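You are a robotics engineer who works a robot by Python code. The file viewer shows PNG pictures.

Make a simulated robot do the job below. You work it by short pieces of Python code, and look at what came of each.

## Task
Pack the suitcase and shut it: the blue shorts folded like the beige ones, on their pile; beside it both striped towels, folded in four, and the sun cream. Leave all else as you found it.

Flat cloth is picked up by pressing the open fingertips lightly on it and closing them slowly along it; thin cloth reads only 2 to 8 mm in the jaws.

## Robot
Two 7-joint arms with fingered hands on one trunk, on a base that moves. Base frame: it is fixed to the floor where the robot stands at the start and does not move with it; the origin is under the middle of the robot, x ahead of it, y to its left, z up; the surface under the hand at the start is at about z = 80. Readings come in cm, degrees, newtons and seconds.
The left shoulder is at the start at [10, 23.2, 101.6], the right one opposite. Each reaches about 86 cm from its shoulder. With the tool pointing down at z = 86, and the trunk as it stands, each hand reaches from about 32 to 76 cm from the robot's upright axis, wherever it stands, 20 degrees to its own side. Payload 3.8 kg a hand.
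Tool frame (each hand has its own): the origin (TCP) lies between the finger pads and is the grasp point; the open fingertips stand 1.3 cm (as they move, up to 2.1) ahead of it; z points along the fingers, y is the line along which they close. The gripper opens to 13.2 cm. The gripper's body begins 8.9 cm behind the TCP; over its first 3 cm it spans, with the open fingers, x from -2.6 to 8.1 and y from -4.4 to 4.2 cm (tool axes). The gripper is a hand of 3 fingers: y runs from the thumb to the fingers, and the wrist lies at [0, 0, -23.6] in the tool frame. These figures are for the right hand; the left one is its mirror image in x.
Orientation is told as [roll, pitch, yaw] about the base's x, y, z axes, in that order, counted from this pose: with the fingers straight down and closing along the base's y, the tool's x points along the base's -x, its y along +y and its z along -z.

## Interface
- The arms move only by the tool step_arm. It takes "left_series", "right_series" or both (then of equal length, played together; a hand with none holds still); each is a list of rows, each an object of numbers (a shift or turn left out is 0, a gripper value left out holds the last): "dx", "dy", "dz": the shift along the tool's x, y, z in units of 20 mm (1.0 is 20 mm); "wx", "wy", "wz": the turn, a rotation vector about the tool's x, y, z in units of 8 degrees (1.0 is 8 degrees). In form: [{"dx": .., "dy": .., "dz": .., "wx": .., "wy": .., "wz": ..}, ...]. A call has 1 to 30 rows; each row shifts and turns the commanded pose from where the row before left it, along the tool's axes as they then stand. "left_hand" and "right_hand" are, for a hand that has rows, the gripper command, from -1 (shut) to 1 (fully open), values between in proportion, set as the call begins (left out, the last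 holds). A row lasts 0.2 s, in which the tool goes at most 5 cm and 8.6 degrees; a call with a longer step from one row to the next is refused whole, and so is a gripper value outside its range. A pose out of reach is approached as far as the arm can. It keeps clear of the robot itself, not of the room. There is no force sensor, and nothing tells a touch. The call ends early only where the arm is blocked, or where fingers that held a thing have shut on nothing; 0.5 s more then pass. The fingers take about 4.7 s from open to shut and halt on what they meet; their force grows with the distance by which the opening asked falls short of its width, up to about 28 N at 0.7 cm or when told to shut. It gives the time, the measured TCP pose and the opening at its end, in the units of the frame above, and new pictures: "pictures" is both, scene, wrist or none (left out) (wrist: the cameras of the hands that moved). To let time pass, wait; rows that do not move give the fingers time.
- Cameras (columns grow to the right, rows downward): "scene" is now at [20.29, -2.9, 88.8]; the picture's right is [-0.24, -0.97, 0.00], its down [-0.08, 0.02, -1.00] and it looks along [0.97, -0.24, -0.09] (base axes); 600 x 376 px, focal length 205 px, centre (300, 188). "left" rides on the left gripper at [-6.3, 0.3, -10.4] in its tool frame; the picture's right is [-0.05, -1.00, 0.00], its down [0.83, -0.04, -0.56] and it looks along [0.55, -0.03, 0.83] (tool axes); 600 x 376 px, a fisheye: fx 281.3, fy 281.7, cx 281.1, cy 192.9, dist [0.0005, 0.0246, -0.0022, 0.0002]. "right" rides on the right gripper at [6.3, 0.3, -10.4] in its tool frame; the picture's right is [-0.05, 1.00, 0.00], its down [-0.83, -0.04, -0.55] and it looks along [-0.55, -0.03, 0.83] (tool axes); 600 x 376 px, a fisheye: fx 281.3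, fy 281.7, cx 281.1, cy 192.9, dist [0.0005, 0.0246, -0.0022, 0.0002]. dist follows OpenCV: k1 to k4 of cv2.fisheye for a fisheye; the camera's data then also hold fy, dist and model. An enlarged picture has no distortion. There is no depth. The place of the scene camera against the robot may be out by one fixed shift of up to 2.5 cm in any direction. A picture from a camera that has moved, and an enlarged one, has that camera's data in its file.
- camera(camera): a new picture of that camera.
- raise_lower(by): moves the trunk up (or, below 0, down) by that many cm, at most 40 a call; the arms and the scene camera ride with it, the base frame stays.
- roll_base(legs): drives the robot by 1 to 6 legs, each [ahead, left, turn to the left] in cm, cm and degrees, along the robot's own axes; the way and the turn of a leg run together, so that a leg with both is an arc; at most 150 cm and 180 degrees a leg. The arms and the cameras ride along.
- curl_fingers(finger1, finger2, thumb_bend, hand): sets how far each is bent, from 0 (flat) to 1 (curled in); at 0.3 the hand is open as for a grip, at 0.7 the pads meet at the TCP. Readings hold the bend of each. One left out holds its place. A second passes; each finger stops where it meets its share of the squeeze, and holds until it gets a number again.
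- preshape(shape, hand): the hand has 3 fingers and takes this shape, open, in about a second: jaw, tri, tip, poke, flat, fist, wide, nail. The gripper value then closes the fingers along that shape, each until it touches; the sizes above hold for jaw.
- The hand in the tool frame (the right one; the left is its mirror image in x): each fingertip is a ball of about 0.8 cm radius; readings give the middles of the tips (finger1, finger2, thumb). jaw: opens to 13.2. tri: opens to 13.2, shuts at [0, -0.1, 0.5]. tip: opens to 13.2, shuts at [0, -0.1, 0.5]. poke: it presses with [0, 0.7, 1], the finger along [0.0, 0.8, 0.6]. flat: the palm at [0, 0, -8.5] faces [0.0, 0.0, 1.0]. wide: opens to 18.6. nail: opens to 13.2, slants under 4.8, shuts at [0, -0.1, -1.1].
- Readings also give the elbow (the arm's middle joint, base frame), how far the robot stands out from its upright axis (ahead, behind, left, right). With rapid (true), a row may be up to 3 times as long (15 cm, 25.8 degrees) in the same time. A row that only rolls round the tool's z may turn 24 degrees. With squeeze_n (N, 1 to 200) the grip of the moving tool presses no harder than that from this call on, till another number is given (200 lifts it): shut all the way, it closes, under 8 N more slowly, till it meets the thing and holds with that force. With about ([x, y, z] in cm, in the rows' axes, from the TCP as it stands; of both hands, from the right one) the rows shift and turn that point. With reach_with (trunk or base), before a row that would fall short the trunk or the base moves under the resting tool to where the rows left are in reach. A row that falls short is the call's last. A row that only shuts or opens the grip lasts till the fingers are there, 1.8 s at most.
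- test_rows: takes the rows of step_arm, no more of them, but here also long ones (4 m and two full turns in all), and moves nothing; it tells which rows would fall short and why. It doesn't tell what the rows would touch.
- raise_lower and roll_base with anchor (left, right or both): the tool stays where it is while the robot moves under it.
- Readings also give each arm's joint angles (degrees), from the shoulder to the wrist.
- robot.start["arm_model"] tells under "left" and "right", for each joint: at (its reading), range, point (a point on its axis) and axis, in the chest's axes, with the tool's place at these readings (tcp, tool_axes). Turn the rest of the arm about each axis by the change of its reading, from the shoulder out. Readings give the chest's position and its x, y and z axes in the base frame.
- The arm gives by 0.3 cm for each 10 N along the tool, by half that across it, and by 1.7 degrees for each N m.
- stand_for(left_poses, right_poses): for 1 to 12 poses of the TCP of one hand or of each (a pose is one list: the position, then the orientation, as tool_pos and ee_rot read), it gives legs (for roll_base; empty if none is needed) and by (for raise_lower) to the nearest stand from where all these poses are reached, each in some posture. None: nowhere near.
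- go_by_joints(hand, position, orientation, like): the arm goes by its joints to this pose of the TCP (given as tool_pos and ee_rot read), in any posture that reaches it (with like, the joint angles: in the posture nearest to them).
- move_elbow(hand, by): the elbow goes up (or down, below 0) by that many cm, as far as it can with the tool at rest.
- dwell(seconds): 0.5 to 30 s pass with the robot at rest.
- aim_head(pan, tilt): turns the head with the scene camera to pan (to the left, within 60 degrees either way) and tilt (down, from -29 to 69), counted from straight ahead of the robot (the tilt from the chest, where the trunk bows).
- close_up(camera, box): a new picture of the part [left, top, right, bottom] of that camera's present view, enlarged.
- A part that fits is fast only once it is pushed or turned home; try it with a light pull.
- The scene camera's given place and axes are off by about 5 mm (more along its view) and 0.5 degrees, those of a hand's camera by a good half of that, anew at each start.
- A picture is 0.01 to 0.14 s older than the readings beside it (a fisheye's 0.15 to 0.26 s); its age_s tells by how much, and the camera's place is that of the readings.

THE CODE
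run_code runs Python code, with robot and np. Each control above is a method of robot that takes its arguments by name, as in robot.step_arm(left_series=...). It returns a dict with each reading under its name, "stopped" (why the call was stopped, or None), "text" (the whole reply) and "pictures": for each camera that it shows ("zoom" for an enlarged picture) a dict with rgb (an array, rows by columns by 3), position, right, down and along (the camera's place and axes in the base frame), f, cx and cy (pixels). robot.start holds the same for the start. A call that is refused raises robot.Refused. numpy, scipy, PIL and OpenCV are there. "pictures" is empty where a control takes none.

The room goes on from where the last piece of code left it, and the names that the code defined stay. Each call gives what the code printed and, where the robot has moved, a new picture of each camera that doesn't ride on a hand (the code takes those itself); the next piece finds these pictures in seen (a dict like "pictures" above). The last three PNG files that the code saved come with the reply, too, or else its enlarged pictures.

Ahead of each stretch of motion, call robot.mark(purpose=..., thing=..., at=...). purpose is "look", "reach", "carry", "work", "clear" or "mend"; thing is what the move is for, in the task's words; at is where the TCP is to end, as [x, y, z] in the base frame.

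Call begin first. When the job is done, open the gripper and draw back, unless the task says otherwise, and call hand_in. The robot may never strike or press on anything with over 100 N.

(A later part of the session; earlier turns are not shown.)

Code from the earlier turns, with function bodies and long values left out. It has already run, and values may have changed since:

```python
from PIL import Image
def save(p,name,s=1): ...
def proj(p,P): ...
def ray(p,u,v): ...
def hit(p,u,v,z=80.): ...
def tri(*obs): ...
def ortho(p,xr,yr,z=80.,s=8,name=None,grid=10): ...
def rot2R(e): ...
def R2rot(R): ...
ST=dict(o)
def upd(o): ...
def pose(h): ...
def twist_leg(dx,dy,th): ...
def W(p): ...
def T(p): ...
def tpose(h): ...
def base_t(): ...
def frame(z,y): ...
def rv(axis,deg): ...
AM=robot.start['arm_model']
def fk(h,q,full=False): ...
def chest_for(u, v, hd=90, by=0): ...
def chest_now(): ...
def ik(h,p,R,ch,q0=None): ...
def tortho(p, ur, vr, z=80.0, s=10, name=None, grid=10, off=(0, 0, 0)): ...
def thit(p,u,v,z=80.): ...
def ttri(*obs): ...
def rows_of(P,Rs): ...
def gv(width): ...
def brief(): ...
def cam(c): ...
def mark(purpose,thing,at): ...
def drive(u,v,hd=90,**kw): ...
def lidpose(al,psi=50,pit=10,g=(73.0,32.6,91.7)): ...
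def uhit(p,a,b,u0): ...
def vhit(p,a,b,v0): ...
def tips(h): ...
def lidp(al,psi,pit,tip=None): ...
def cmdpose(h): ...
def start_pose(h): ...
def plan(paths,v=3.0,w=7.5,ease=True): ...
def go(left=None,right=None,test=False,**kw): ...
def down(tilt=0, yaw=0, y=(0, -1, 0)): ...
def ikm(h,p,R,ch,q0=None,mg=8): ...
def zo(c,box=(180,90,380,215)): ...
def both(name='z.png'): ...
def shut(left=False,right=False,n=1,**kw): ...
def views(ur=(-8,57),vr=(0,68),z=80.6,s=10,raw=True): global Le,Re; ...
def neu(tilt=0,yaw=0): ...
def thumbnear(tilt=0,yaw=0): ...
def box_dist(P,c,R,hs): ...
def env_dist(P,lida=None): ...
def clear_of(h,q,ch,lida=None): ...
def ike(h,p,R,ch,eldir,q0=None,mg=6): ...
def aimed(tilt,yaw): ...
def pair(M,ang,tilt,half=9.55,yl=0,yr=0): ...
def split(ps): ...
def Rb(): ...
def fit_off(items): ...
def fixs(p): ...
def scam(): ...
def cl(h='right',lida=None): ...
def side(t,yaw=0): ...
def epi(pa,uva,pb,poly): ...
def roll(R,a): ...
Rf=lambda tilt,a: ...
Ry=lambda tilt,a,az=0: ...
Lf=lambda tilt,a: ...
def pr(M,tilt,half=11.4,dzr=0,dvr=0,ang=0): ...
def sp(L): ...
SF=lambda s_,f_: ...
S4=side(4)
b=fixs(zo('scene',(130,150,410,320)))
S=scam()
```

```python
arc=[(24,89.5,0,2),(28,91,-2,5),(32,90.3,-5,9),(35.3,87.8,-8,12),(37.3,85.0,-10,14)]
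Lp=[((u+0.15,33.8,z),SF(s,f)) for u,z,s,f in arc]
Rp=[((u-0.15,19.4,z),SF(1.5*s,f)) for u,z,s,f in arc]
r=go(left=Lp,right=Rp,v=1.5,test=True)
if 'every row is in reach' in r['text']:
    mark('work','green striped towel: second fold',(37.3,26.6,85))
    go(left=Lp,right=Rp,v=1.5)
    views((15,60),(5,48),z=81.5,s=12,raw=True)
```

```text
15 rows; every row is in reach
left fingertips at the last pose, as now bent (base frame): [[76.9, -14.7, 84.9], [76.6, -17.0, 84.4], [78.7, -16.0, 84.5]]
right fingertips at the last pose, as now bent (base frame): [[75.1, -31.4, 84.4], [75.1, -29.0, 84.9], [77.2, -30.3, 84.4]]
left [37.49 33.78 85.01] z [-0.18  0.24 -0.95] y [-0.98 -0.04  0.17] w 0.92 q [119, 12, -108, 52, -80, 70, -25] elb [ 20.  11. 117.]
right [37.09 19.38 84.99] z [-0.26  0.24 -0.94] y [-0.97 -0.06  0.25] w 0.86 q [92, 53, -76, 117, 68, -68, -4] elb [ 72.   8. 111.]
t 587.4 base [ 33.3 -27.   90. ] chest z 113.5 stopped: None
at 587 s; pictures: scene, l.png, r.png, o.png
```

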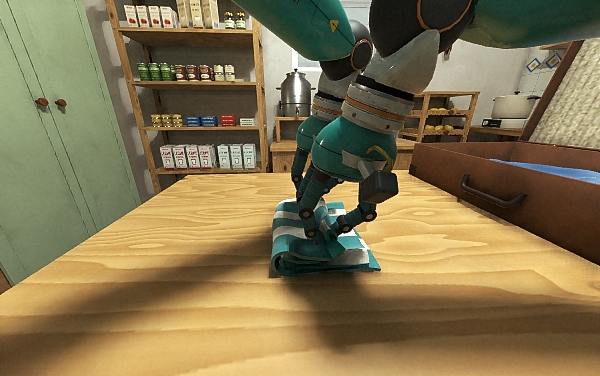

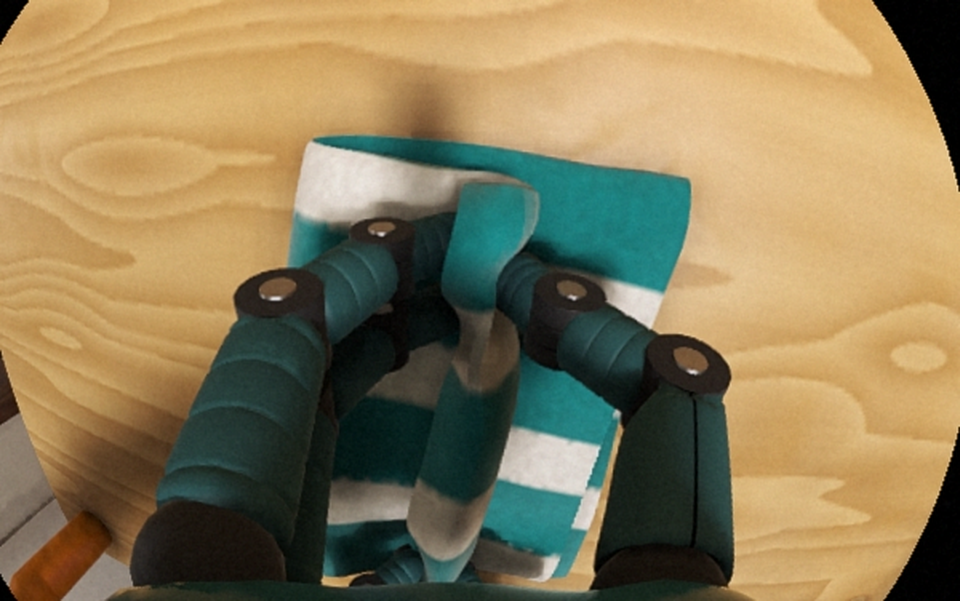

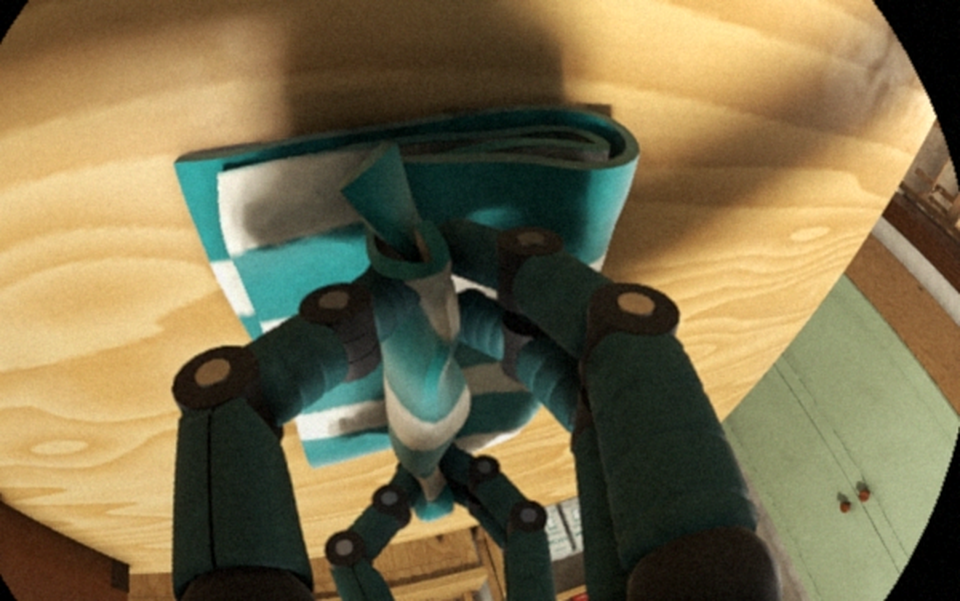

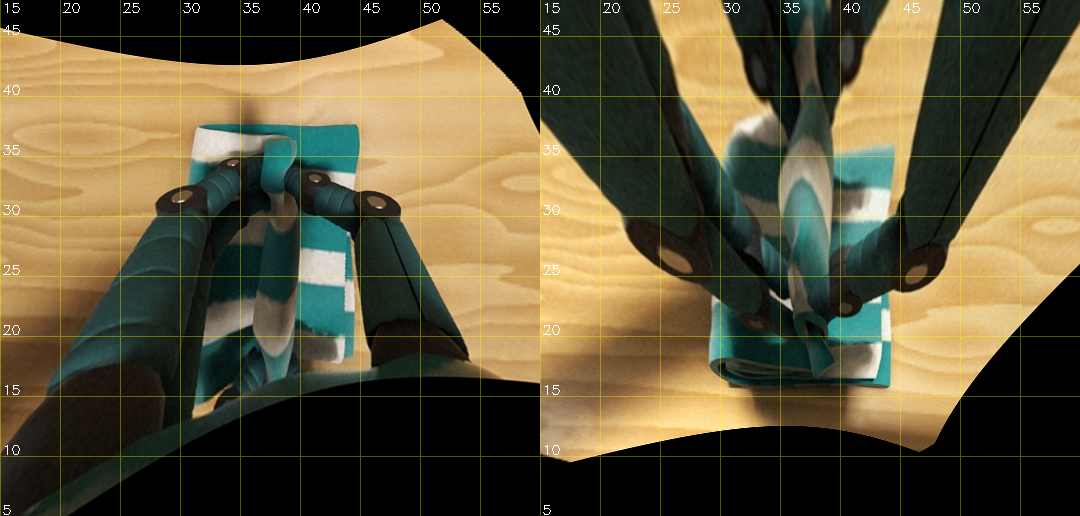

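```python
z=zo('scene',[255,185,395,290]); save(z,'z.png',1.5)
print(z['rgb'].shape)
```

```text
(376, 600, 3)
at 587 s; pictures: z.png
```

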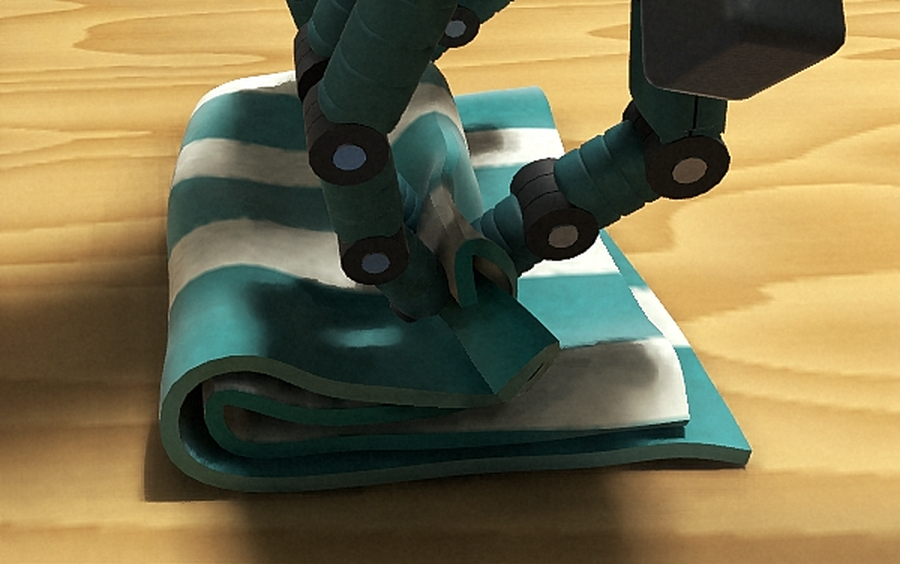

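```python
pts=[(750,457),(600,455),(450,470),(300,483),(230,485),(185,465),(168,415),(185,378),(240,362),(300,372),(380,392),(450,402),(497,400),(558,345)]
P=np.array([vhit(z,x/1.5,y/1.5,16.3) for x,y in pts]) if True else None
print(P.round(1)); print(np.cumsum(np.linalg.norm(np.diff(P,axis=0),axis=1)).round(1))
```

```text
[[46.4 16.3 81.1]
 [42.6 16.3 81.4]
 [39.  16.3 81.2]
 [35.4 16.3 81. ]
 [33.7 16.3 81.1]
 [32.7 16.3 81.7]
 [32.3 16.3 83.2]
 [32.8 16.3 84.2]
 [34.  16.3 84.6]
 [35.4 16.3 84.2]
 [37.2 16.3 83.5]
 [38.9 16.3 83.2]
 [40.  16.3 83.2]
 [41.4 16.3 84.6]]
[ 3.8  7.5 11.1 12.7 14.  15.5 16.5 17.9 19.3 21.2 22.9 24.  26. ]
at 587 s; pictures: none, as the robot has not moved
```

```python
names=[k for k,v in globals().items() if isinstance(v,dict) and 'rgb' in v]
for k in names:
    p=globals()[k]
    print(k,T(p['position']).round(0),p['rgb'].shape, end=' | ')
```

```text
z [ 34.  -5. 100.] (376, 600, 3) | L0 [  9.  55. 112.] (376, 600, 3) | R0 [ -9.  21. 113.] (376, 600, 3) | S0 [-20.  42.  89.] (376, 600, 3) | Z0 [-20.  42.  89.] (376, 600, 3) | S1 [-18.  43. 107.] (376, 600, 3) | L1 [  9.  55. 129.] (376, 600, 3) | R1 [ -9.  21. 131.] (376, 600, 3) | a [ 19.  14. 119.] (600, 600, 3) | b [ 32.  -5. 100.] (376, 600, 3) | S2 [-21.  37. 105.] (376, 600, 3) | S3 [ 83. -14. 105.] (376, 600, 3) | L3 [ 75.  13. 130.] (376, 600, 3) | La [55. 25. 94.] (376, 600, 3) | Za [55. 25. 94.] (600, 600, 3) | Lb [59. 32. 94.] (376, 600, 3) | Zb [126.  29. 138.] (600, 600, 3) | S5 [103.  -6. 106.] (376, 600, 3) | Lc [112.  30. 140.] (376, 600, 3) | Zs [39. -6. 99.] (376, 600, 3) | Rc [133. -11. 126.] (376, 600, 3) | Ld [ 92.  26. 130.] (376, 600, 3) | Zp [ 92.  26. 130.] (600, 600, 3) | Zs2 [25. -7. 98.] (376, 600, 3) | S6 [22. -6. 99.] (376, 600, 3) | Le [39. 37. 97.]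 (376, 600, 3) | Re [39. 11. 93.] (376, 600, 3) | S7 [22.  0. 99.] (376, 600, 3) | S8 [ 73.  -3. 102.] (376, 600, 3) | S8c [ 71.  -3. 101.] (376, 600, 3) | Zc [ 71.  -9. 101.] (376, 600, 3) | Zl [ 73.  22. 118.] (600, 600, 3) | Zg [ 73.  22. 118.] (600, 600, 3) | S9 [39. -6. 99.] (376, 600, 3) | Zr [22. 14. 94.] (600, 600, 3) | ps [ 32.  -5. 100.] (376, 600, 3) | pl [  6.  34. 109.] (376, 600, 3) | b2 [57. -4. 99.] (376, 600, 3) | c [ 35.   7. 133.] (600, 600, 3) | a0 [ 29.  23. 121.] (600, 600, 3) | a2 [37. 29. 97.] (600, 600, 3) | a3 [62. 21. 96.] (600, 600, 3) | a1 [57. 24. 92.] (600, 600, 3) | b3 [57. -4. 99.] (376, 600, 3) | b4 [57. -4. 99.] (376, 600, 3) | S [ 32.  -5. 100.] (376, 600, 3) |
at 587 s; pictures: none, as the robot has not moved
```

```python
ims=[tortho(globals()[k],(-5,75),(0,68),z=80.6,s=7,grid=5) for k in ('L1','R1')]
ims2=[tortho(globals()[k],(-5,75),(0,68),z=80.6,s=7,grid=5) for k in ('pl','a0')]
Image.fromarray(np.vstack([np.hstack(ims),np.hstack(ims2)])).save('o.png')
```

```text
at 587 s; pictures: o.png
```

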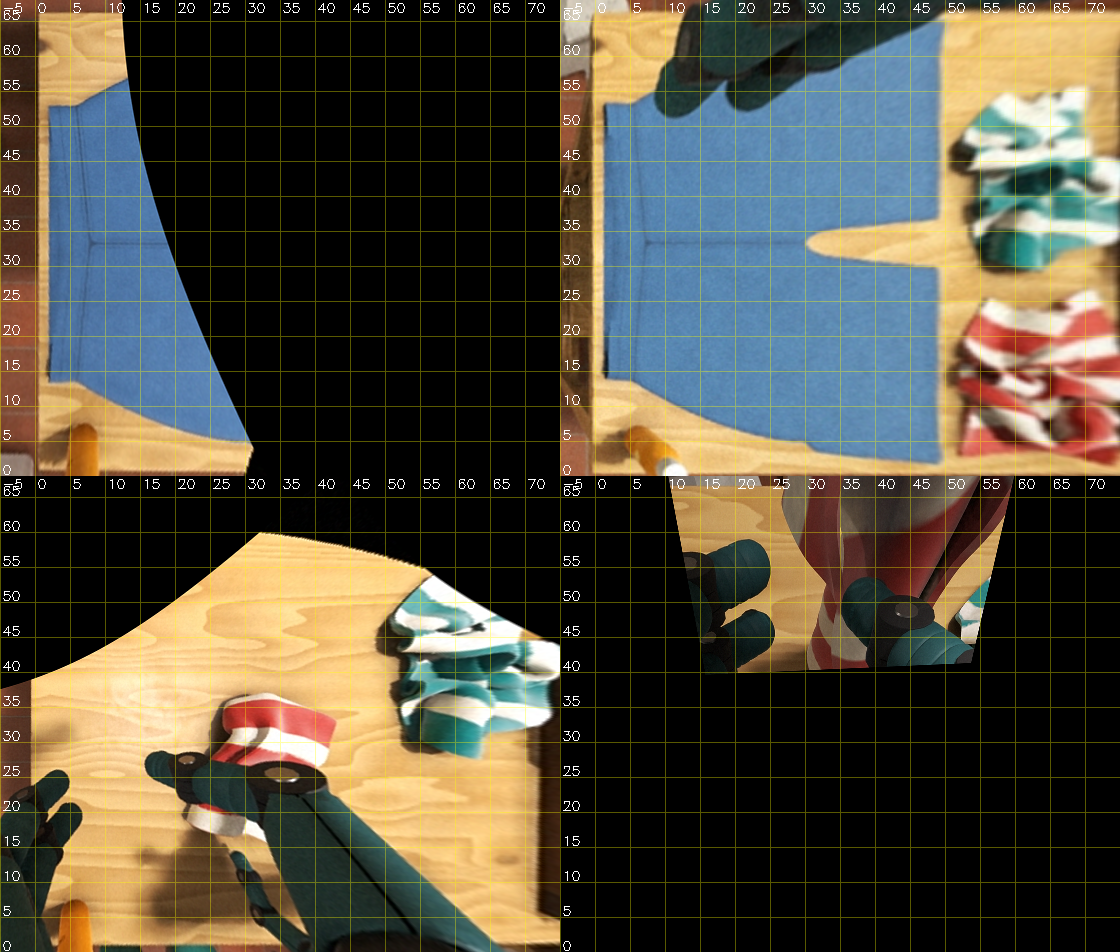

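```python
mark('work','green striped towel: second fold',(39,26.6,84.6))
go(left=[((38.7,33.9,84.6),SF(-10,14))],right=[((39.3,19.4,84.5),SF(-15,14))],v=1.0,quiet=True)
z=zo('scene',[255,185,395,290]); save(z,'z.png',1.5)
views((15,60),(5,48),z=82,s=12,raw=False)
brief()
```

```text
left [38.69 33.88 84.66] z [-0.18  0.24 -0.95] y [-0.98 -0.04  0.17] w 0.92 q [118, 10, -107, 48, -79, 71, -27] elb [ 21.  10. 116.]
right [39.21 19.41 84.48] z [-0.26  0.23 -0.94] y [-0.97 -0.06  0.25] w 0.86 q [90, 56, -76, 118, 68, -66, -6] elb [ 74.   7. 111.]
t 588.5 base [ 33.3 -27.   90. ] chest z 113.5 stopped: None
at 589 s; pictures: scene, z.png, o.png
```

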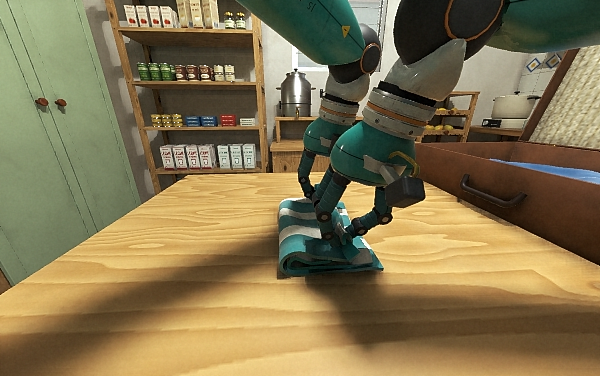

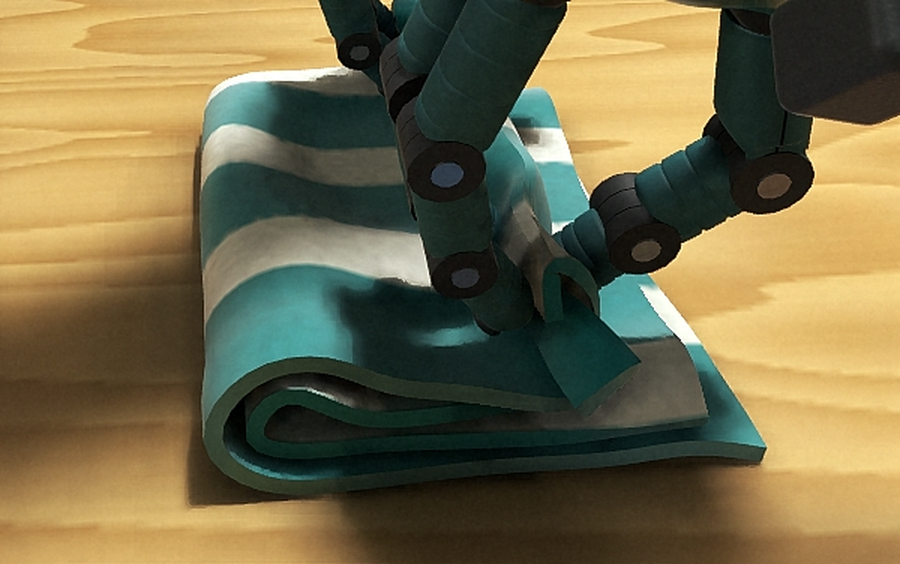

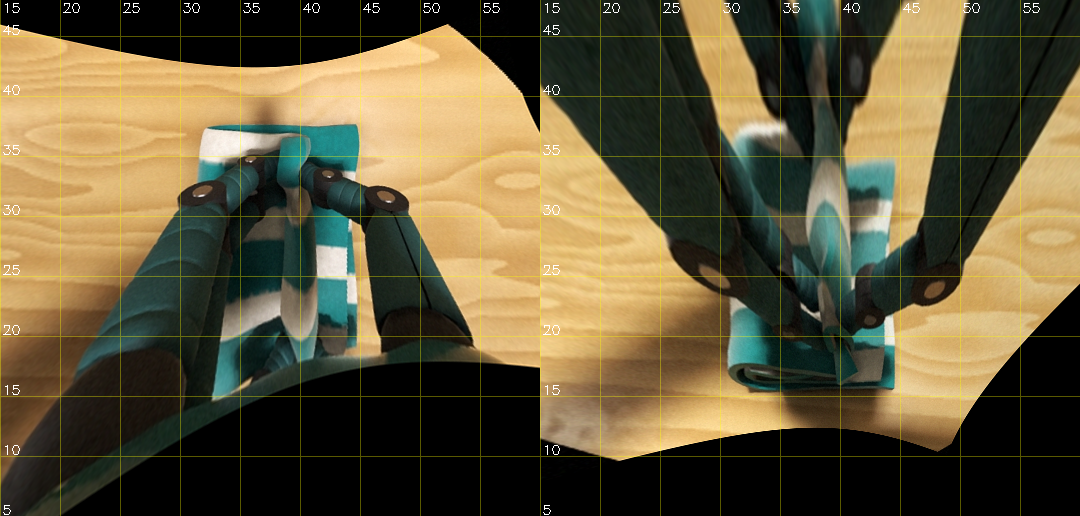

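```python
Lp=[((40.7,33.9,85.6),SF(-10,14)),((42.5,33.9,87.8),SF(-9,13)),((41.5,33.9,91.5),SF(-3,9)),((35,33.8,93.5),SF(8,3))]
Rp=[((41.3,19.4,85.5),SF(-15,14)),((43.1,19.4,87.7),SF(-13,13)),((42,19.4,91.5),SF(-5,9)),((35,19.5,93.5),SF(8,3))]
r=go(left=Lp,right=Rp,v=[0.5,0.8,1.8,2.5],test=True)
if 'every row is in reach' in r['text']:
    mark('clear','green striped towel',(35,26.6,93.5))
    go(left=Lp,right=Rp,v=[0.5,0.8,1.8,2.5],lg=gv(4.8),rg=gv(4.8))
    z=zo('scene',[255,185,395,290]); save(z,'z.png',1.5)
    views((15,60),(5,48),z=82.3,s=12,raw=False)
```

```text
15 rows; every row is in reach
left fingertips at the last pose, as now bent (base frame): [[74.6, -14.5, 93.2], [74.3, -16.9, 93.0], [76.4, -15.9, 93.6]]
right fingertips at the last pose, as now bent (base frame): [[73.0, -31.2, 92.9], [73.1, -28.8, 93.1], [75.0, -30.2, 93.6]]
left [35.05 33.77 93.58] z [ 0.14  0.06 -0.99] y [-0.99  0.01 -0.14] w 4.88 q [118, 30, -94, 58, -68, 73, -40] elb [ 11.  11. 121.]
right [34.91 19.47 93.58] z [ 0.14  0.05 -0.99] y [-0.99  0.01 -0.14] w 4.82 q [110, 36, -77, 95, 92, -95, -7] elb [ 61.  12. 118.]
t 592.3 base [ 33.3 -27.   90. ] chest z 113.55 stopped: None
at 592 s; pictures: scene, z.png, o.png
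```

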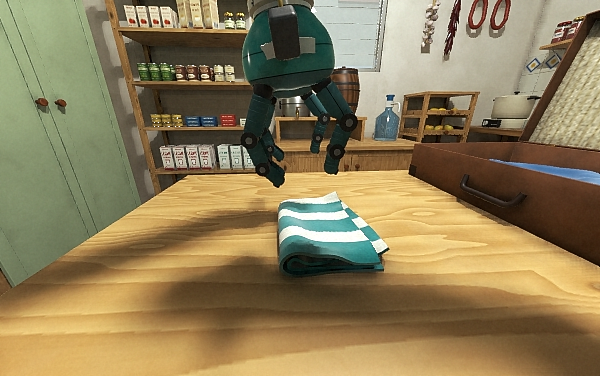

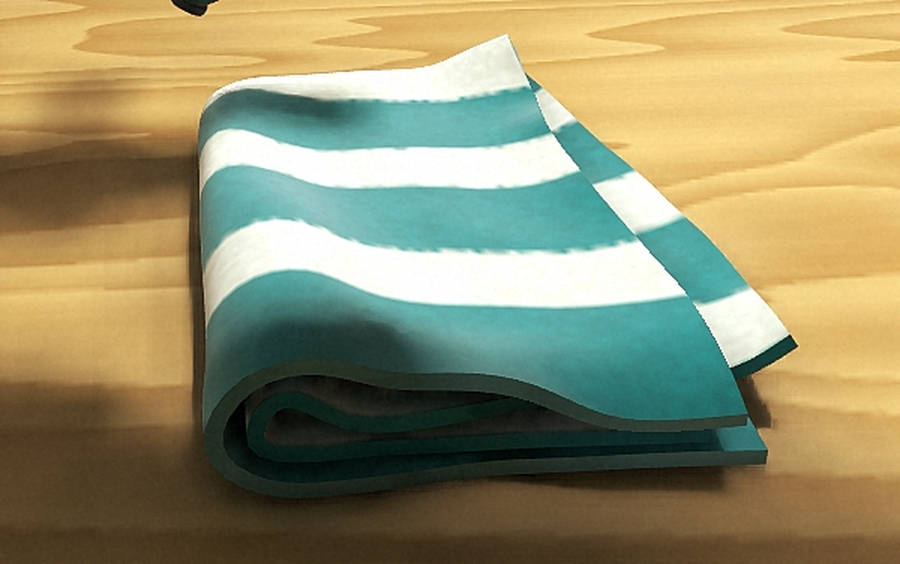

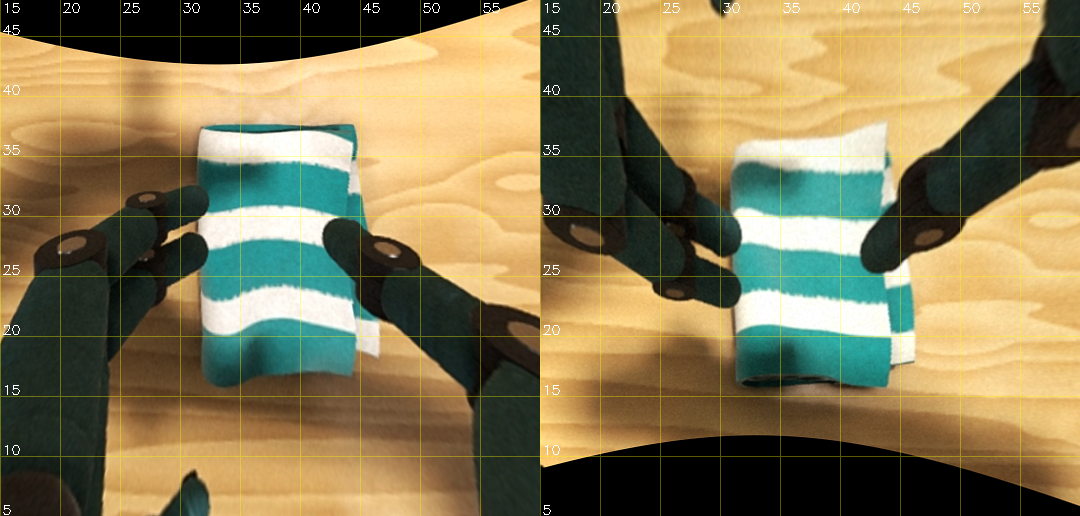

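```python
print({k:v for k,v in ST.items() if 'out' in k or 'stand' in k})
poses=[((104,108),10),((106,94),14),((101,88.5),20),((97.3,85),25),((96,97),20)]
res=[]
for by in (5,):
  for hd in (90,80,70,60):
    for bu in (56,62,68,74,80):
        ch=chest_for(bu,-26,hd,by); worst=99; err=0; mj=99; els=[]
        for h,vv in(('left',24.3),('right',10.0)):
            q=np.array(ST[h+'_joint angles'],float)
            for (u,zz),t in poses:
                q,e=ikm(h,(u,vv,zz),SF(t,0),ch,q0=q); err=max(err,e)
                c,el=clear_of(h,q,ch); 
                worst=min(worst,c['lid']) if 'lid' in c else worst
                rg=np.array(AM[h]['range']); mj=min(mj,(np.minimum(q-rg[:,0],rg[:,1]-q)).min())
            els.append((el.tolist(),c))
        print(by,hd,bu,'err',round(err,1),'lid',worst,'mj',round(mj),els if err<0.5 else '')
```

```text
{'stands out': [68.0, 28.0, 31.0, 33.0], "left joints allow a turn about the tool's z of": [130.0, -230.0], "right joints allow a turn about the tool's z of": [180.0, -160.0], 'right hand out of reach, approached as far as the arm can': 'row 1'}
5 90 56 err 16.4 lid 5.2 mj 8 
5 90 62 err 12.6 lid 2.4 mj 8 
5 90 68 err 8.9 lid -2.6 mj 8 
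5 90 74 err 5.5 lid -6.7 mj 8 
5 90 80 err 2.2 lid -7.5 mj 8 
5 80 56 err 13.9 lid 5.2 mj 8 
5 80 62 err 10.1 lid 4.5 mj 8 
5 80 68 err 6.4 lid 0.4 mj 8 
5 80 74 err 2.8 lid -3.3 mj 8 
5 80 80 err 0.0 lid -6.1 mj 8 [([60.0, 15.0, 115.0], {'lid': 16.6, 'wall': 18.9, 'table': 22.5}), ([117.0, 4.0, 120.0], {'lid': -5.3, 'wall': 12.7, 'table': 22.5})]
5 70 56 err 11.2 lid 5.2 mj 8 
5 70 62 err 7.3 lid 5.2 mj 8 
5 70 68 err 3.5 lid 3.3 mj 8 
5 70 74 err 0.0 lid 0.3 mj 8 [([59.0, 19.0, 115.0], {'lid': 16.6, 'wall': 18.9, 'table': 22.5}), ([115.0, -3.0, 120.0], {'lid': 1.3, 'wall': 12.7, 'table': 22.5})]
5 70 80 err 0.0 lid -2.2 mj 8 [([59.0, 19.0, 115.0], {'lid': 16.6, 'wall': 18.9, 'table': 22.5}), ([116.0, -0.0, 120.0], {'lid': -1.5, 'wall': 12.7, 'table': 22.5})]
5 60 56 err 8.3 lid 5.2 mj 8 
5 60 62 err 4.4 lid 5.2 mj 8 
5 60 68 err 0.5 lid 4.7 mj 8 
5 60 74 err 0.0 lid 2.5 mj 8 [([58.0, 22.0, 115.0], {'lid': 16.6, 'wall': 18.9, 'table': 22.5}), ([113.0, -6.0, 119.0], {'lid': 5.1, 'wall': 12.7, 'table': 22.5})]
5 60 80 err 0.0 lid 0.4 mj 8 [([58.0, 22.0, 116.0], {'lid': 16.6, 'wall': 18.9, 'table': 22.5}), ([114.0, -4.0, 120.0], {'lid': 2.5, 'wall': 12.7, 'table': 22.5})]
at 592 s; pictures: none, as the robot has not moved
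```

```python
poses=[((100,108),27),((104,100),27),((105.5,94),27),((101.5,88.5),28),((97.3,85),30),((95,97),25)]
for by in (5,0):
  for hd in (80,70,60):
    for bu in (62,66,70,74):
        ch=chest_for(bu,-26,hd,by); out=[]
        for h,vv in(('left',24.3),('right',10.0)):
            q=np.array(ST[h+'_joint angles'],float); worst=99; err=0; mj=99; ww=99; dmin=99
            for (u,zz),t in poses:
                q,e=ikm(h,(u,vv,zz),SF(t,0),ch,q0=q); err=max(err,e)
                c,el=clear_of(h,q,ch); worst=min(worst,c['lid']); ww=min(ww,c['wall'])
                rg=np.array(AM[h]['range']); mj=min(mj,(np.minimum(q-rg[:,0],rg[:,1]-q)).min())
            out.append(f"{h} err {err:.1f} lid {worst} wall {ww} mj {mj:.0f} q4 {q[3]:.0f} el {el.astype(int).tolist()}")
        print(by,hd,bu,' | '.join(out))
```

```text
5 80 62 left err 5.6 lid 12.0 wall 11.1 mj 14 q4 29 el [60, 8, 116] | right err 0.0 lid 4.0 wall 1.5 mj 8 q4 121 el [111, -5, 121]
5 80 66 left err 3.0 lid 10.0 wall 11.0 mj 16 q4 50 el [58, 12, 116] | right err 0.0 lid 0.9 wall 1.5 mj 8 q4 121 el [112, -3, 121]
5 80 70 left err 0.6 lid 8.2 wall 10.6 mj 18 q4 63 el [57, 14, 115] | right err 0.0 lid -1.8 wall 1.5 mj 8 q4 119 el [113, 0, 122]
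5 80 74 left err 0.0 lid 7.8 wall 10.6 mj 29 q4 73 el [57, 15, 115] | right err 0.0 lid -3.7 wall 1.5 mj 8 q4 116 el [114, 2, 122]
5 70 62 left err 2.6 lid 9.8 wall 10.6 mj 20 q4 55 el [57, 15, 115] | right err 0.0 lid 7.0 wall 1.5 mj 8 q4 112 el [109, -8, 120]
5 70 66 left err 0.0 lid 7.8 wall 10.6 mj 20 q4 68 el [56, 17, 115] | right err 0.0 lid 4.3 wall 1.5 mj 8 q4 111 el [111, -5, 121]
5 70 70 left err 0.0 lid 7.8 wall 10.6 mj 37 q4 78 el [56, 18, 115] | right err 0.0 lid 1.9 wall 1.5 mj 8 q4 110 el [112, -3, 121]
5 70 74 left err 0.0 lid 7.8 wall 10.6 mj 43 q4 86 el [56, 19, 115] | right err 0.0 lid -0.2 wall 1.5 mj 8 q4 107 el [112, -1, 121]
5 60 62 left err 0.0 lid 7.8 wall 10.6 mj 30 q4 72 el [56, 20, 115] | right err 0.0 lid 7.8 wall 1.5 mj 8 q4 102 el [107, -10, 119]
5 60 66 left err 0.0 lid 7.8 wall 10.6 mj 41 q4 82 el [55, 21, 115] | right err 0.0 lid 7.4 wall 1.5 mj 8 q4 101 el [108, -8, 120]
5 60 70 left err 0.0 lid 7.8 wall 10.6 mj 37 q4 91 el [55, 22, 115] | right err 0.0 lid 5.6 wall 1.5 mj 8 q4 100 el [110, -7, 120]
5 60 74 left err 0.0 lid 7.8 wall 10.6 mj 38 q4 98 el [55, 22, 115] | right err 0.0 lid 3.9 wall 1.5 mj 8 q4 98 el [111, -5, 121]
0 80 62 left err 7.2 lid 13.2 wall 9.7 mj 11 q4 22 el [61, 5, 120] | right err 0.0 lid 6.1 wall 1.5 mj 8 q4 117 el [110, -6, 121]
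0 80 66 left err 4.6 lid 11.2 wall 11.1 mj 13 q4 40 el [59, 9, 118] | right err 0.0 lid 3.3 wall 1.5 mj 8 q4 116 el [112, -4, 122]
0 80 70 left err 2.1 lid 9.3 wall 10.7 mj 16 q4 55 el [58, 11, 118] | right err 0.0 lid 0.9 wall 1.5 mj 8 q4 115 el [113, -1, 122]
0 80 74 left err 0.0 lid 7.8 wall 10.6 mj 19 q4 66 el [58, 12, 118] | right err 0.0 lid -1.2 wall 1.5 mj 8 q4 112 el [113, 1, 122]
0 70 62 left err 4.3 lid 11.1 wall 11.3 mj 19 q4 46 el [58, 12, 118] | right err 0.0 lid 7.8 wall 1.5 mj 8 q4 107 el [108, -9, 120]
0 70 66 left err 1.7 lid 9.0 wall 10.6 mj 20 q4 60 el [57, 15, 118] | right err 0.0 lid 6.7 wall 1.5 mj 8 q4 107 el [110, -7, 121]
0 70 70 left err 0.0 lid 7.8 wall 10.6 mj 29 q4 71 el [56, 16, 118] | right err 0.0 lid 4.8 wall 1.5 mj 8 q4 105 el [111, -5, 121]
0 70 74 left err 0.0 lid 7.8 wall 10.6 mj 40 q4 80 el [56, 17, 118] | right err 0.0 lid 2.7 wall 1.5 mj 8 q4 103 el [112, -3, 122]
0 60 62 left err 1.1 lid 8.7 wall 10.6 mj 20 q4 65 el [56, 18, 118] | right err 0.0 lid 7.8 wall 1.5 mj 8 q4 97 el [106, -12, 119]
0 60 66 left err 0.0 lid 7.8 wall 10.6 mj 38 q4 76 el [56, 19, 118] | right err 0.0 lid 7.8 wall 1.5 mj 8 q4 97 el [107, -10, 120]
0 60 70 left err 0.0 lid 7.8 wall 10.6 mj 47 q4 85 el [55, 20, 119] | right err 0.0 lid 7.0 wall 1.5 mj 8 q4 96 el [109, -8, 121]
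0 60 74 left err 0.0 lid 7.8 wall 10.6 mj 44 q4 93 el [55, 21, 119] | right err 0.0 lid 5.4 wall 1.5 mj 8 q4 94 el [110, -6, 121]
at 592 s; pictures: none, as the robot has not moved
```

```python
print(AM['right']['range'], AM['left']['range'])
ch=chest_for(66,-27,60,5)
for h,vv in(('left',24.3),('right',10.0)):
  for fw in (0,8):
    q=np.array(ST[h+'_joint angles'],float)
    for (u,zz),t in poses:
        q,e=ikm(h,(u,vv,zz),SF(t,fw),ch,q0=q,mg=3)
        c,el=clear_of(h,q,ch); print(h,fw,u,zz,t,round(e,2),q.round().astype(int).tolist(),c,el)
```

```text
[[-66.0, 170.0], [-23.0, 147.0], [-147.0, 147.0], [2.0, 144.0], [-164.0, 164.0], [-115.0, 115.0], [-172.0, 172.0]] [[-66.0, 170.0], [-23.0, 147.0], [-147.0, 147.0], [2.0, 144.0], [-164.0, 164.0], [-115.0, 115.0], [-172.0, 172.0]]
left 0 100 108 27 0.0 [115, 36, -72, 62, -76, 74, -8] {'lid': 16.5, 'wall': 26.2, 'table': 30.4} [ 61.  18. 123.]
left 0 104 100 27 0.0 [105, 26, -65, 55, -88, 72, -10] {'lid': 10.7, 'wall': 17.3, 'table': 25.0} [ 65.  17. 117.]
left 0 105.5 94 27 0.0 [102, 22, -67, 51, -90, 67, -12] {'lid': 7.8, 'wall': 11.4, 'table': 19.0} [ 66.  16. 114.]
left 0 101.5 88.5 28 0.0 [94, 30, -69, 65, -94, 61, -7] {'lid': 10.5, 'wall': 10.6, 'table': 13.4} [ 61.  18. 110.]
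left 0 97.3 85 30 0.0 [88, 38, -71, 77, -97, 55, -4] {'lid': 14.0, 'wall': 11.0, 'table': 9.7} [ 56.  20. 108.]
left 0 95 97 25 0.0 [98, 42, -65, 80, -90, 72, -2] {'lid': 18.4, 'wall': 17.3, 'table': 22.2} [ 56.  20. 115.]
left 8 100 108 27 0.0 [113, 37, -67, 70, -88, 75, -3] {'lid': 16.5, 'wall': 26.1, 'table': 30.4} [ 60.  18. 122.]
left 8 104 100 27 0.0 [105, 27, -65, 63, -98, 72, -4] {'lid': 10.7, 'wall': 17.2, 'table': 24.9} [ 64.  17. 116.]
left 8 105.5 94 27 0.0 [101, 23, -67, 59, -101, 66, -5] {'lid': 7.7, 'wall': 11.3, 'table': 18.9} [ 65.  16. 113.]
left 8 101.5 88.5 28 0.0 [93, 31, -69, 72, -106, 61, 0] {'lid': 10.4, 'wall': 10.6, 'table': 13.3} [ 61.  18. 110.]
left 8 97.3 85 30 0.0 [87, 38, -71, 83, -109, 56, 4] {'lid': 14.0, 'wall': 10.8, 'table': 9.6} [ 56.  20. 108.]
left 8 95 97 25 0.0 [97, 43, -65, 86, -100, 72, 3] {'lid': 18.4, 'wall': 17.2, 'table': 22.1} [ 55.  21. 115.]
right 0 100 108 27 0.0 [120, 44, -77, 94, 91, -112, -47] {'lid': 12.6, 'wall': 22.9, 'table': 33.0} [109. -12. 127.]
right 0 104 100 27 0.0 [105, 45, -71, 98, 78, -112, -49] {'lid': 9.2, 'wall': 15.1, 'table': 25.0} [112. -13. 119.]
right 0 105.5 94 27 0.0 [94, 44, -67, 98, 68, -112, -51] {'lid': 7.5, 'wall': 9.3, 'table': 19.0} [113. -13. 113.]
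right 0 101.5 88.5 28 0.0 [91, 37, -71, 99, 64, -111, -44] {'lid': 8.0, 'wall': 4.3, 'table': 13.4} [111. -12. 110.]
right 0 97.3 85 30 0.0 [89, 30, -74, 97, 60, -112, -38] {'lid': 8.5, 'wall': 1.5, 'table': 9.7} [108.  -9. 107.]
right 0 95 97 25 0.0 [105, 35, -72, 99, 81, -112, -36] {'lid': 9.6, 'wall': 12.4, 'table': 22.2} [108.  -9. 117.]
right 8 100 108 27 0.0 [116, 46, -70, 101, 85, -112, -42] {'lid': 12.3, 'wall': 22.6, 'table': 32.9} [111. -13. 125.]
right 8 104 100 27 0.0 [100, 47, -64, 105, 71, -112, -45] {'lid': 9.5, 'wall': 14.7, 'table': 24.9} [114. -14. 117.]
right 8 105.5 94 27 0.0 [93, 48, -67, 106, 64, -107, -45] {'lid': 7.7, 'wall': 8.8, 'table': 18.9} [115. -15. 113.]
right 8 101.5 88.5 28 0.0 [90, 41, -71, 106, 59, -107, -38] {'lid': 8.8, 'wall': 3.6, 'table': 13.3} [113. -13. 110.]
right 8 97.3 85 30 0.0 [88, 33, -74, 104, 55, -109, -32] {'lid': 9.0, 'wall': 0.4, 'table': 9.6} [109. -11. 107.]
right 8 95 97 25 0.0 [102, 37, -68, 106, 74, -112, -31] {'lid': 9.6, 'wall': 11.9, 'table': 22.1} [110. -10. 116.]
at 592 s; pictures: none, as the robot has not moved
```

```python
for base in((66,-27,60),(68,-27,65),(64,-27,60)):
  ch=chest_for(*base,5); print(base)
  for h,vv,tl in(('left',24.3,(20,20,22,24,25,22)),('right',10.0,(12,13,15,17,18,14))):
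    q=np.array(ST[h+'_joint angles'],float)
    for ((u,zz),_),t in zip(poses,tl):
        q,e=ikm(h,(u,vv,zz),SF(t,2),ch,q0=q,mg=3)
        c,el=clear_of(h,q,ch); print(' ',h,u,zz,t,round(e,2),q.round().astype(int).tolist(),c,el)
```

```text
(66, -27, 60)
  left 100 108 20 0.0 [116, 30, -70, 54, -80, 83, -10] {'lid': 15.4, 'wall': 26.1, 'table': 30.5} [ 64.  16. 123.]
  left 104 100 20 0.0 [109, 20, -65, 45, -91, 79, -13] {'lid': 9.6, 'wall': 17.2, 'table': 25.5} [ 68.  14. 118.]
  left 105.5 94 22 0.0 [104, 18, -67, 44, -93, 72, -13] {'lid': 7.0, 'wall': 11.2, 'table': 19.4} [ 68.  14. 114.]
  left 101.5 88.5 24 0.0 [95, 27, -69, 63, -97, 66, -6] {'lid': 9.9, 'wall': 10.2, 'table': 13.7} [ 63.  18. 111.]
  left 97.3 85 25 0.0 [89, 35, -70, 74, -100, 61, -3] {'lid': 13.3, 'wall': 11.7, 'table': 10.2} [ 58.  19. 109.]
  left 95 97 22 0.0 [99, 40, -65, 79, -93, 76, -1] {'lid': 17.9, 'wall': 17.8, 'table': 22.4} [ 57.  20. 115.]
  right 100 108 12 0.0 [111, 48, -63, 93, 94, -111, -51] {'lid': 10.5, 'wall': 23.8, 'table': 34.0} [112. -14. 123.]
  right 104 100 13 0.0 [99, 50, -62, 97, 84, -107, -54] {'lid': 7.6, 'wall': 15.9, 'table': 25.9} [115. -15. 117.]
  right 105.5 94 15 0.0 [94, 50, -65, 98, 77, -102, -54] {'lid': 5.9, 'wall': 10.0, 'table': 19.8} [115. -16. 114.]
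  right 101.5 88.5 17 0.0 [91, 44, -69, 100, 71, -101, -46] {'lid': 7.4, 'wall': 4.8, 'table': 14.2} [114. -14. 111.]
  right 97.3 85 18 0.0 [89, 37, -72, 100, 68, -101, -40] {'lid': 8.1, 'wall': 1.8, 'table': 10.7} [111. -12. 109.]
  right 95 97 14 0.0 [100, 39, -65, 101, 83, -107, -39] {'lid': 9.3, 'wall': 12.9, 'table': 22.9} [111. -11. 116.]
(68, -27, 65)
  left 100 108 20 0.0 [115, 25, -63, 52, -86, 86, -12] {'lid': 15.4, 'wall': 26.1, 'table': 30.8} [ 65.  15. 122.]
  left 104 100 20 0.0 [110, 16, -65, 43, -90, 79, -16] {'lid': 9.6, 'wall': 17.2, 'table': 25.5} [ 68.  13. 118.]
  left 105.5 94 22 0.0 [105, 13, -67, 42, -92, 72, -16] {'lid': 7.0, 'wall': 11.2, 'table': 19.4} [ 69.  13. 114.]
  left 101.5 88.5 24 0.0 [96, 23, -69, 61, -96, 66, -9] {'lid': 9.9, 'wall': 10.2, 'table': 13.7} [ 63.  16. 111.]
  left 97.3 85 25 0.0 [91, 31, -71, 72, -99, 62, -6] {'lid': 13.3, 'wall': 11.7, 'table': 10.2} [ 58.  18. 109.]
  left 95 97 22 0.0 [100, 36, -65, 77, -92, 75, -4] {'lid': 17.9, 'wall': 17.8, 'table': 22.4} [ 57.  19. 115.]
  right 100 108 12 0.0 [110, 52, -62, 99, 96, -112, -44] {'lid': 8.2, 'wall': 23.8, 'table': 34.0} [115. -12. 123.]
  right 104 100 13 0.0 [98, 55, -61, 103, 86, -108, -47] {'lid': 6.0, 'wall': 15.9, 'table': 25.9} [117. -13. 117.]
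  right 105.5 94 15 0.0 [92, 55, -65, 105, 79, -103, -47] {'lid': 4.8, 'wall': 10.0, 'table': 19.8} [118. -14. 115.]
  right 101.5 88.5 17 0.0 [89, 48, -69, 106, 73, -102, -40] {'lid': 5.4, 'wall': 4.8, 'table': 14.2} [116. -12. 111.]
  right 97.3 85 18 0.0 [88, 41, -72, 105, 69, -102, -34] {'lid': 5.7, 'wall': 1.8, 'table': 10.7} [113.  -9. 109.]
  right 95 97 14 0.0 [99, 43, -64, 106, 85, -108, -33] {'lid': 6.5, 'wall': 12.9, 'table': 22.9} [113.  -9. 116.]
(64, -27, 60)
  left 100 108 20 0.0 [118, 25, -71, 46, -80, 83, -13] {'lid': 15.4, 'wall': 26.1, 'table': 30.5} [ 64.  14. 123.]
  left 104 100 20 0.0 [111, 14, -65, 33, -90, 79, -18] {'lid': 9.6, 'wall': 17.2, 'table': 25.5} [ 69.  12. 118.]
  left 105.5 94 22 0.0 [106, 11, -66, 31, -91, 72, -19] {'lid': 7.0, 'wall': 11.2, 'table': 19.4} [ 69.  11. 115.]
  left 101.5 88.5 24 0.0 [97, 23, -69, 56, -96, 65, -9] {'lid': 9.9, 'wall': 10.2, 'table': 13.7} [ 63.  16. 111.]
  left 97.3 85 25 0.0 [91, 31, -70, 69, -99, 61, -4] {'lid': 13.3, 'wall': 11.7, 'table': 10.2} [ 58.  19. 109.]
  left 95 97 22 0.0 [100, 37, -65, 74, -93, 75, -2] {'lid': 17.9, 'wall': 17.8, 'table': 22.4} [ 57.  20. 115.]
  right 100 108 12 0.0 [111, 50, -63, 92, 93, -110, -54] {'lid': 11.4, 'wall': 23.8, 'table': 34.0} [111. -15. 123.]
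  right 104 100 13 0.0 [99, 52, -62, 95, 83, -106, -57] {'lid': 8.4, 'wall': 15.9, 'table': 25.9} [113. -16. 117.]
  right 105.5 94 15 0.0 [93, 52, -65, 97, 77, -101, -57] {'lid': 5.9, 'wall': 10.0, 'table': 19.8} [114. -17. 114.]
  right 101.5 88.5 17 0.0 [90, 46, -69, 99, 71, -100, -49] {'lid': 8.3, 'wall': 4.8, 'table': 14.2} [112. -15. 111.]
  right 97.3 85 18 0.0 [88, 40, -72, 100, 67, -100, -42] {'lid': 9.2, 'wall': 1.8, 'table': 10.7} [110. -13. 109.]
  right 95 97 14 0.0 [99, 42, -64, 101, 82, -107, -42] {'lid': 10.3, 'wall': 12.9, 'table': 22.9} [110. -12. 116.]
at 592 s; pictures: none, as the robot has not moved
```

```python
print(ST['left_fingertips'],ST['right_fingertips'])
views((25,50),(12,42),z=82.2,s=22,raw=False)
```

```text
[[-1.07, 3.23, 0.51], [1.26, 3.19, 0.47], [0.0, -3.33, 0.39]] [[1.17, 3.26, 0.5], [-1.22, 3.16, 0.49], [-0.07, -3.28, 0.43]]
at 592 s; pictures: o.png
```

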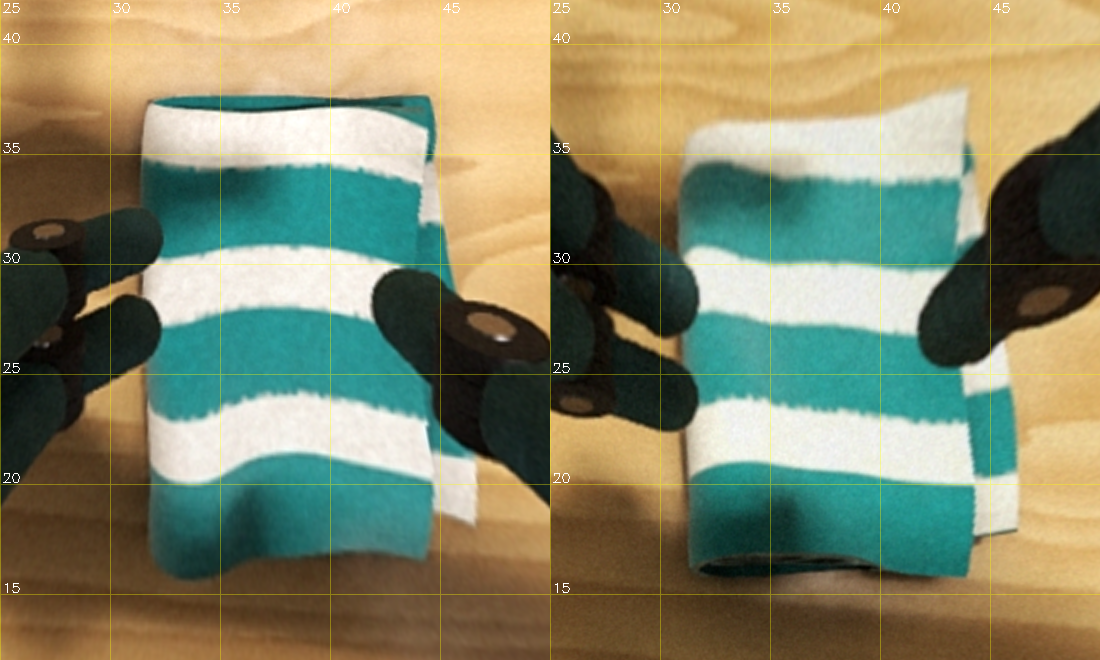

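```python
Lp=[((32.6,34.1,87.5),SF(11,0)),((32.8,34.1,82.25),SF(12,0))]
Rp=[((32.3,19.8,87.5),SF(10,0)),((32.5,19.8,82.2),SF(11,0))]
r=go(left=Lp,right=Rp,v=[2.5,1.6],test=True)
if 'every row is in reach' in r['text']:
    mark('reach','green striped towel: its fold',(32.6,27,82.2))
    go(left=Lp,right=Rp,v=[2.5,1.6])
    z=zo('scene',[235,185,395,290]); save(z,'z.png',1.5)
    Image.fromarray(np.hstack([zo('left')['rgb'],zo('right')['rgb']])).save('b.png')
```

```text
7 rows; every row is in reach
left fingertips at the last pose, as now bent (base frame): [[69.4, -13.8, 81.1], [69.2, -16.2, 81.1], [75.6, -15.5, 82.6]]
right fingertips at the last pose, as now bent (base frame): [[67.6, -30.5, 81.1], [67.8, -28.1, 81.1], [74.1, -29.8, 82.5]]
left [32.85 34.11 82.26] z [ 0.2   0.   -0.98] y [-0.98  0.   -0.2 ] w 4.86 q [106, 28, -94, 54, -69, 65, -47] elb [  9.  12. 113.]
right [32.42 19.77 82.25] z [ 0.19  0.   -0.98] y [-0.98  0.   -0.19] w 4.81 q [103, 25, -84, 83, 85, -89, -9] elb [ 56.  12. 112.]
t 594.2 base [ 33.3 -27.   90. ] chest z 113.47 stopped: None
at 594 s; pictures: scene, z.png, b.png
```

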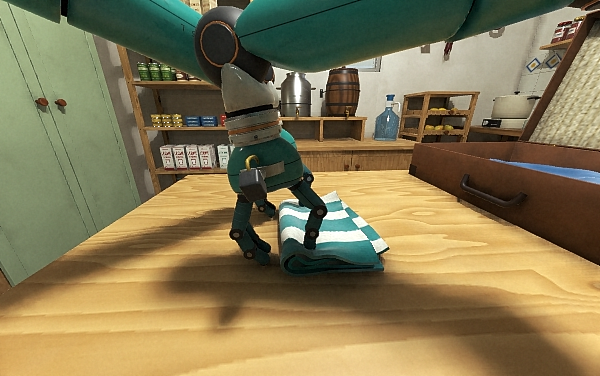

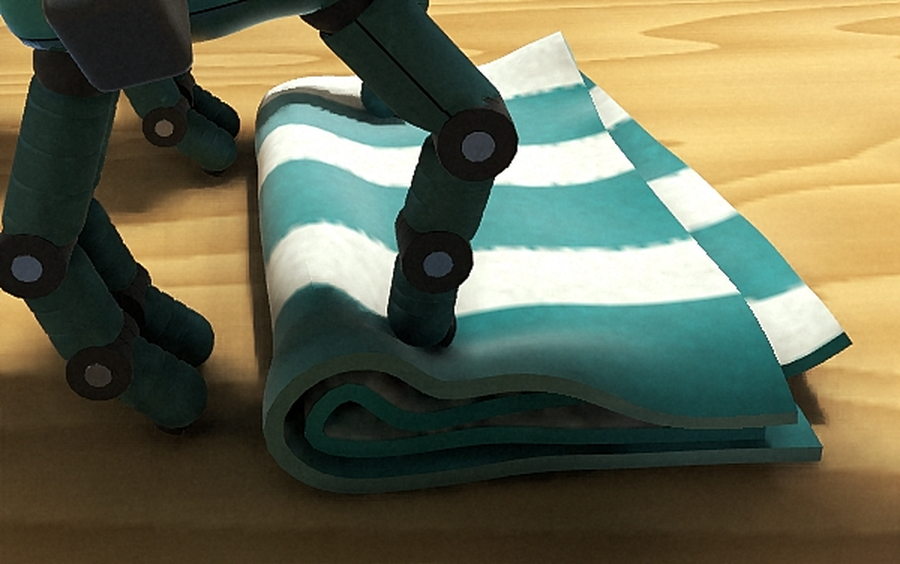

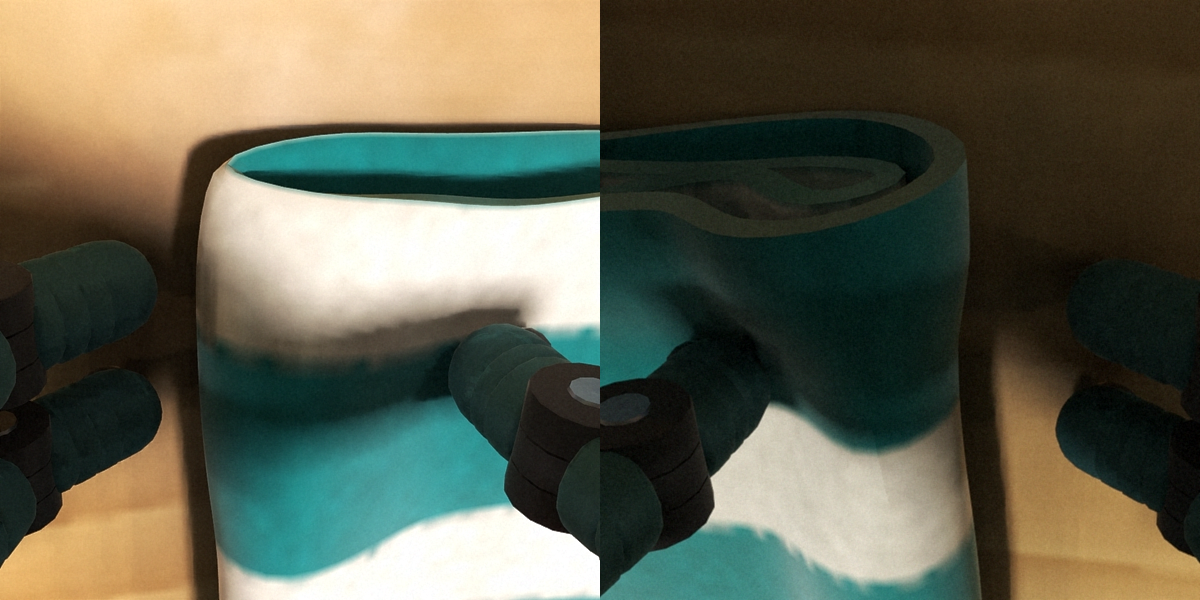

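```python
mark('reach','green striped towel: pinch the fold',(34.3,27,81.8))
go(left=[((34.5,34.1,81.85),SF(20,0))],right=[((34.2,19.8,81.8),SF(17,0))],v=0.28,lg=-1,rg=-1,quiet=True)
o=shut(True,True,n=1)
brief()
z=zo('scene',[235,185,395,290]); save(z,'z.png',1.5)
both('b.png')
```

```text
left [34.52 34.05 82.09] z [ 0.34  0.   -0.94] y [-0.94  0.   -0.34] w 1.12 q [103, 30, -90, 55, -67, 61, -50] elb [  8.  12. 112.]
right [34.04 19.83 82.01] z [ 0.29  0.   -0.96] y [-0.96 -0.   -0.29] w 1.01 q [104, 23, -87, 81, 85, -93, -10] elb [ 55.  12. 112.]
t 597.1 base [ 33.3 -27.   90. ] chest z 113.47 stopped: None
at 597 s; pictures: scene, z.png, b.png
```

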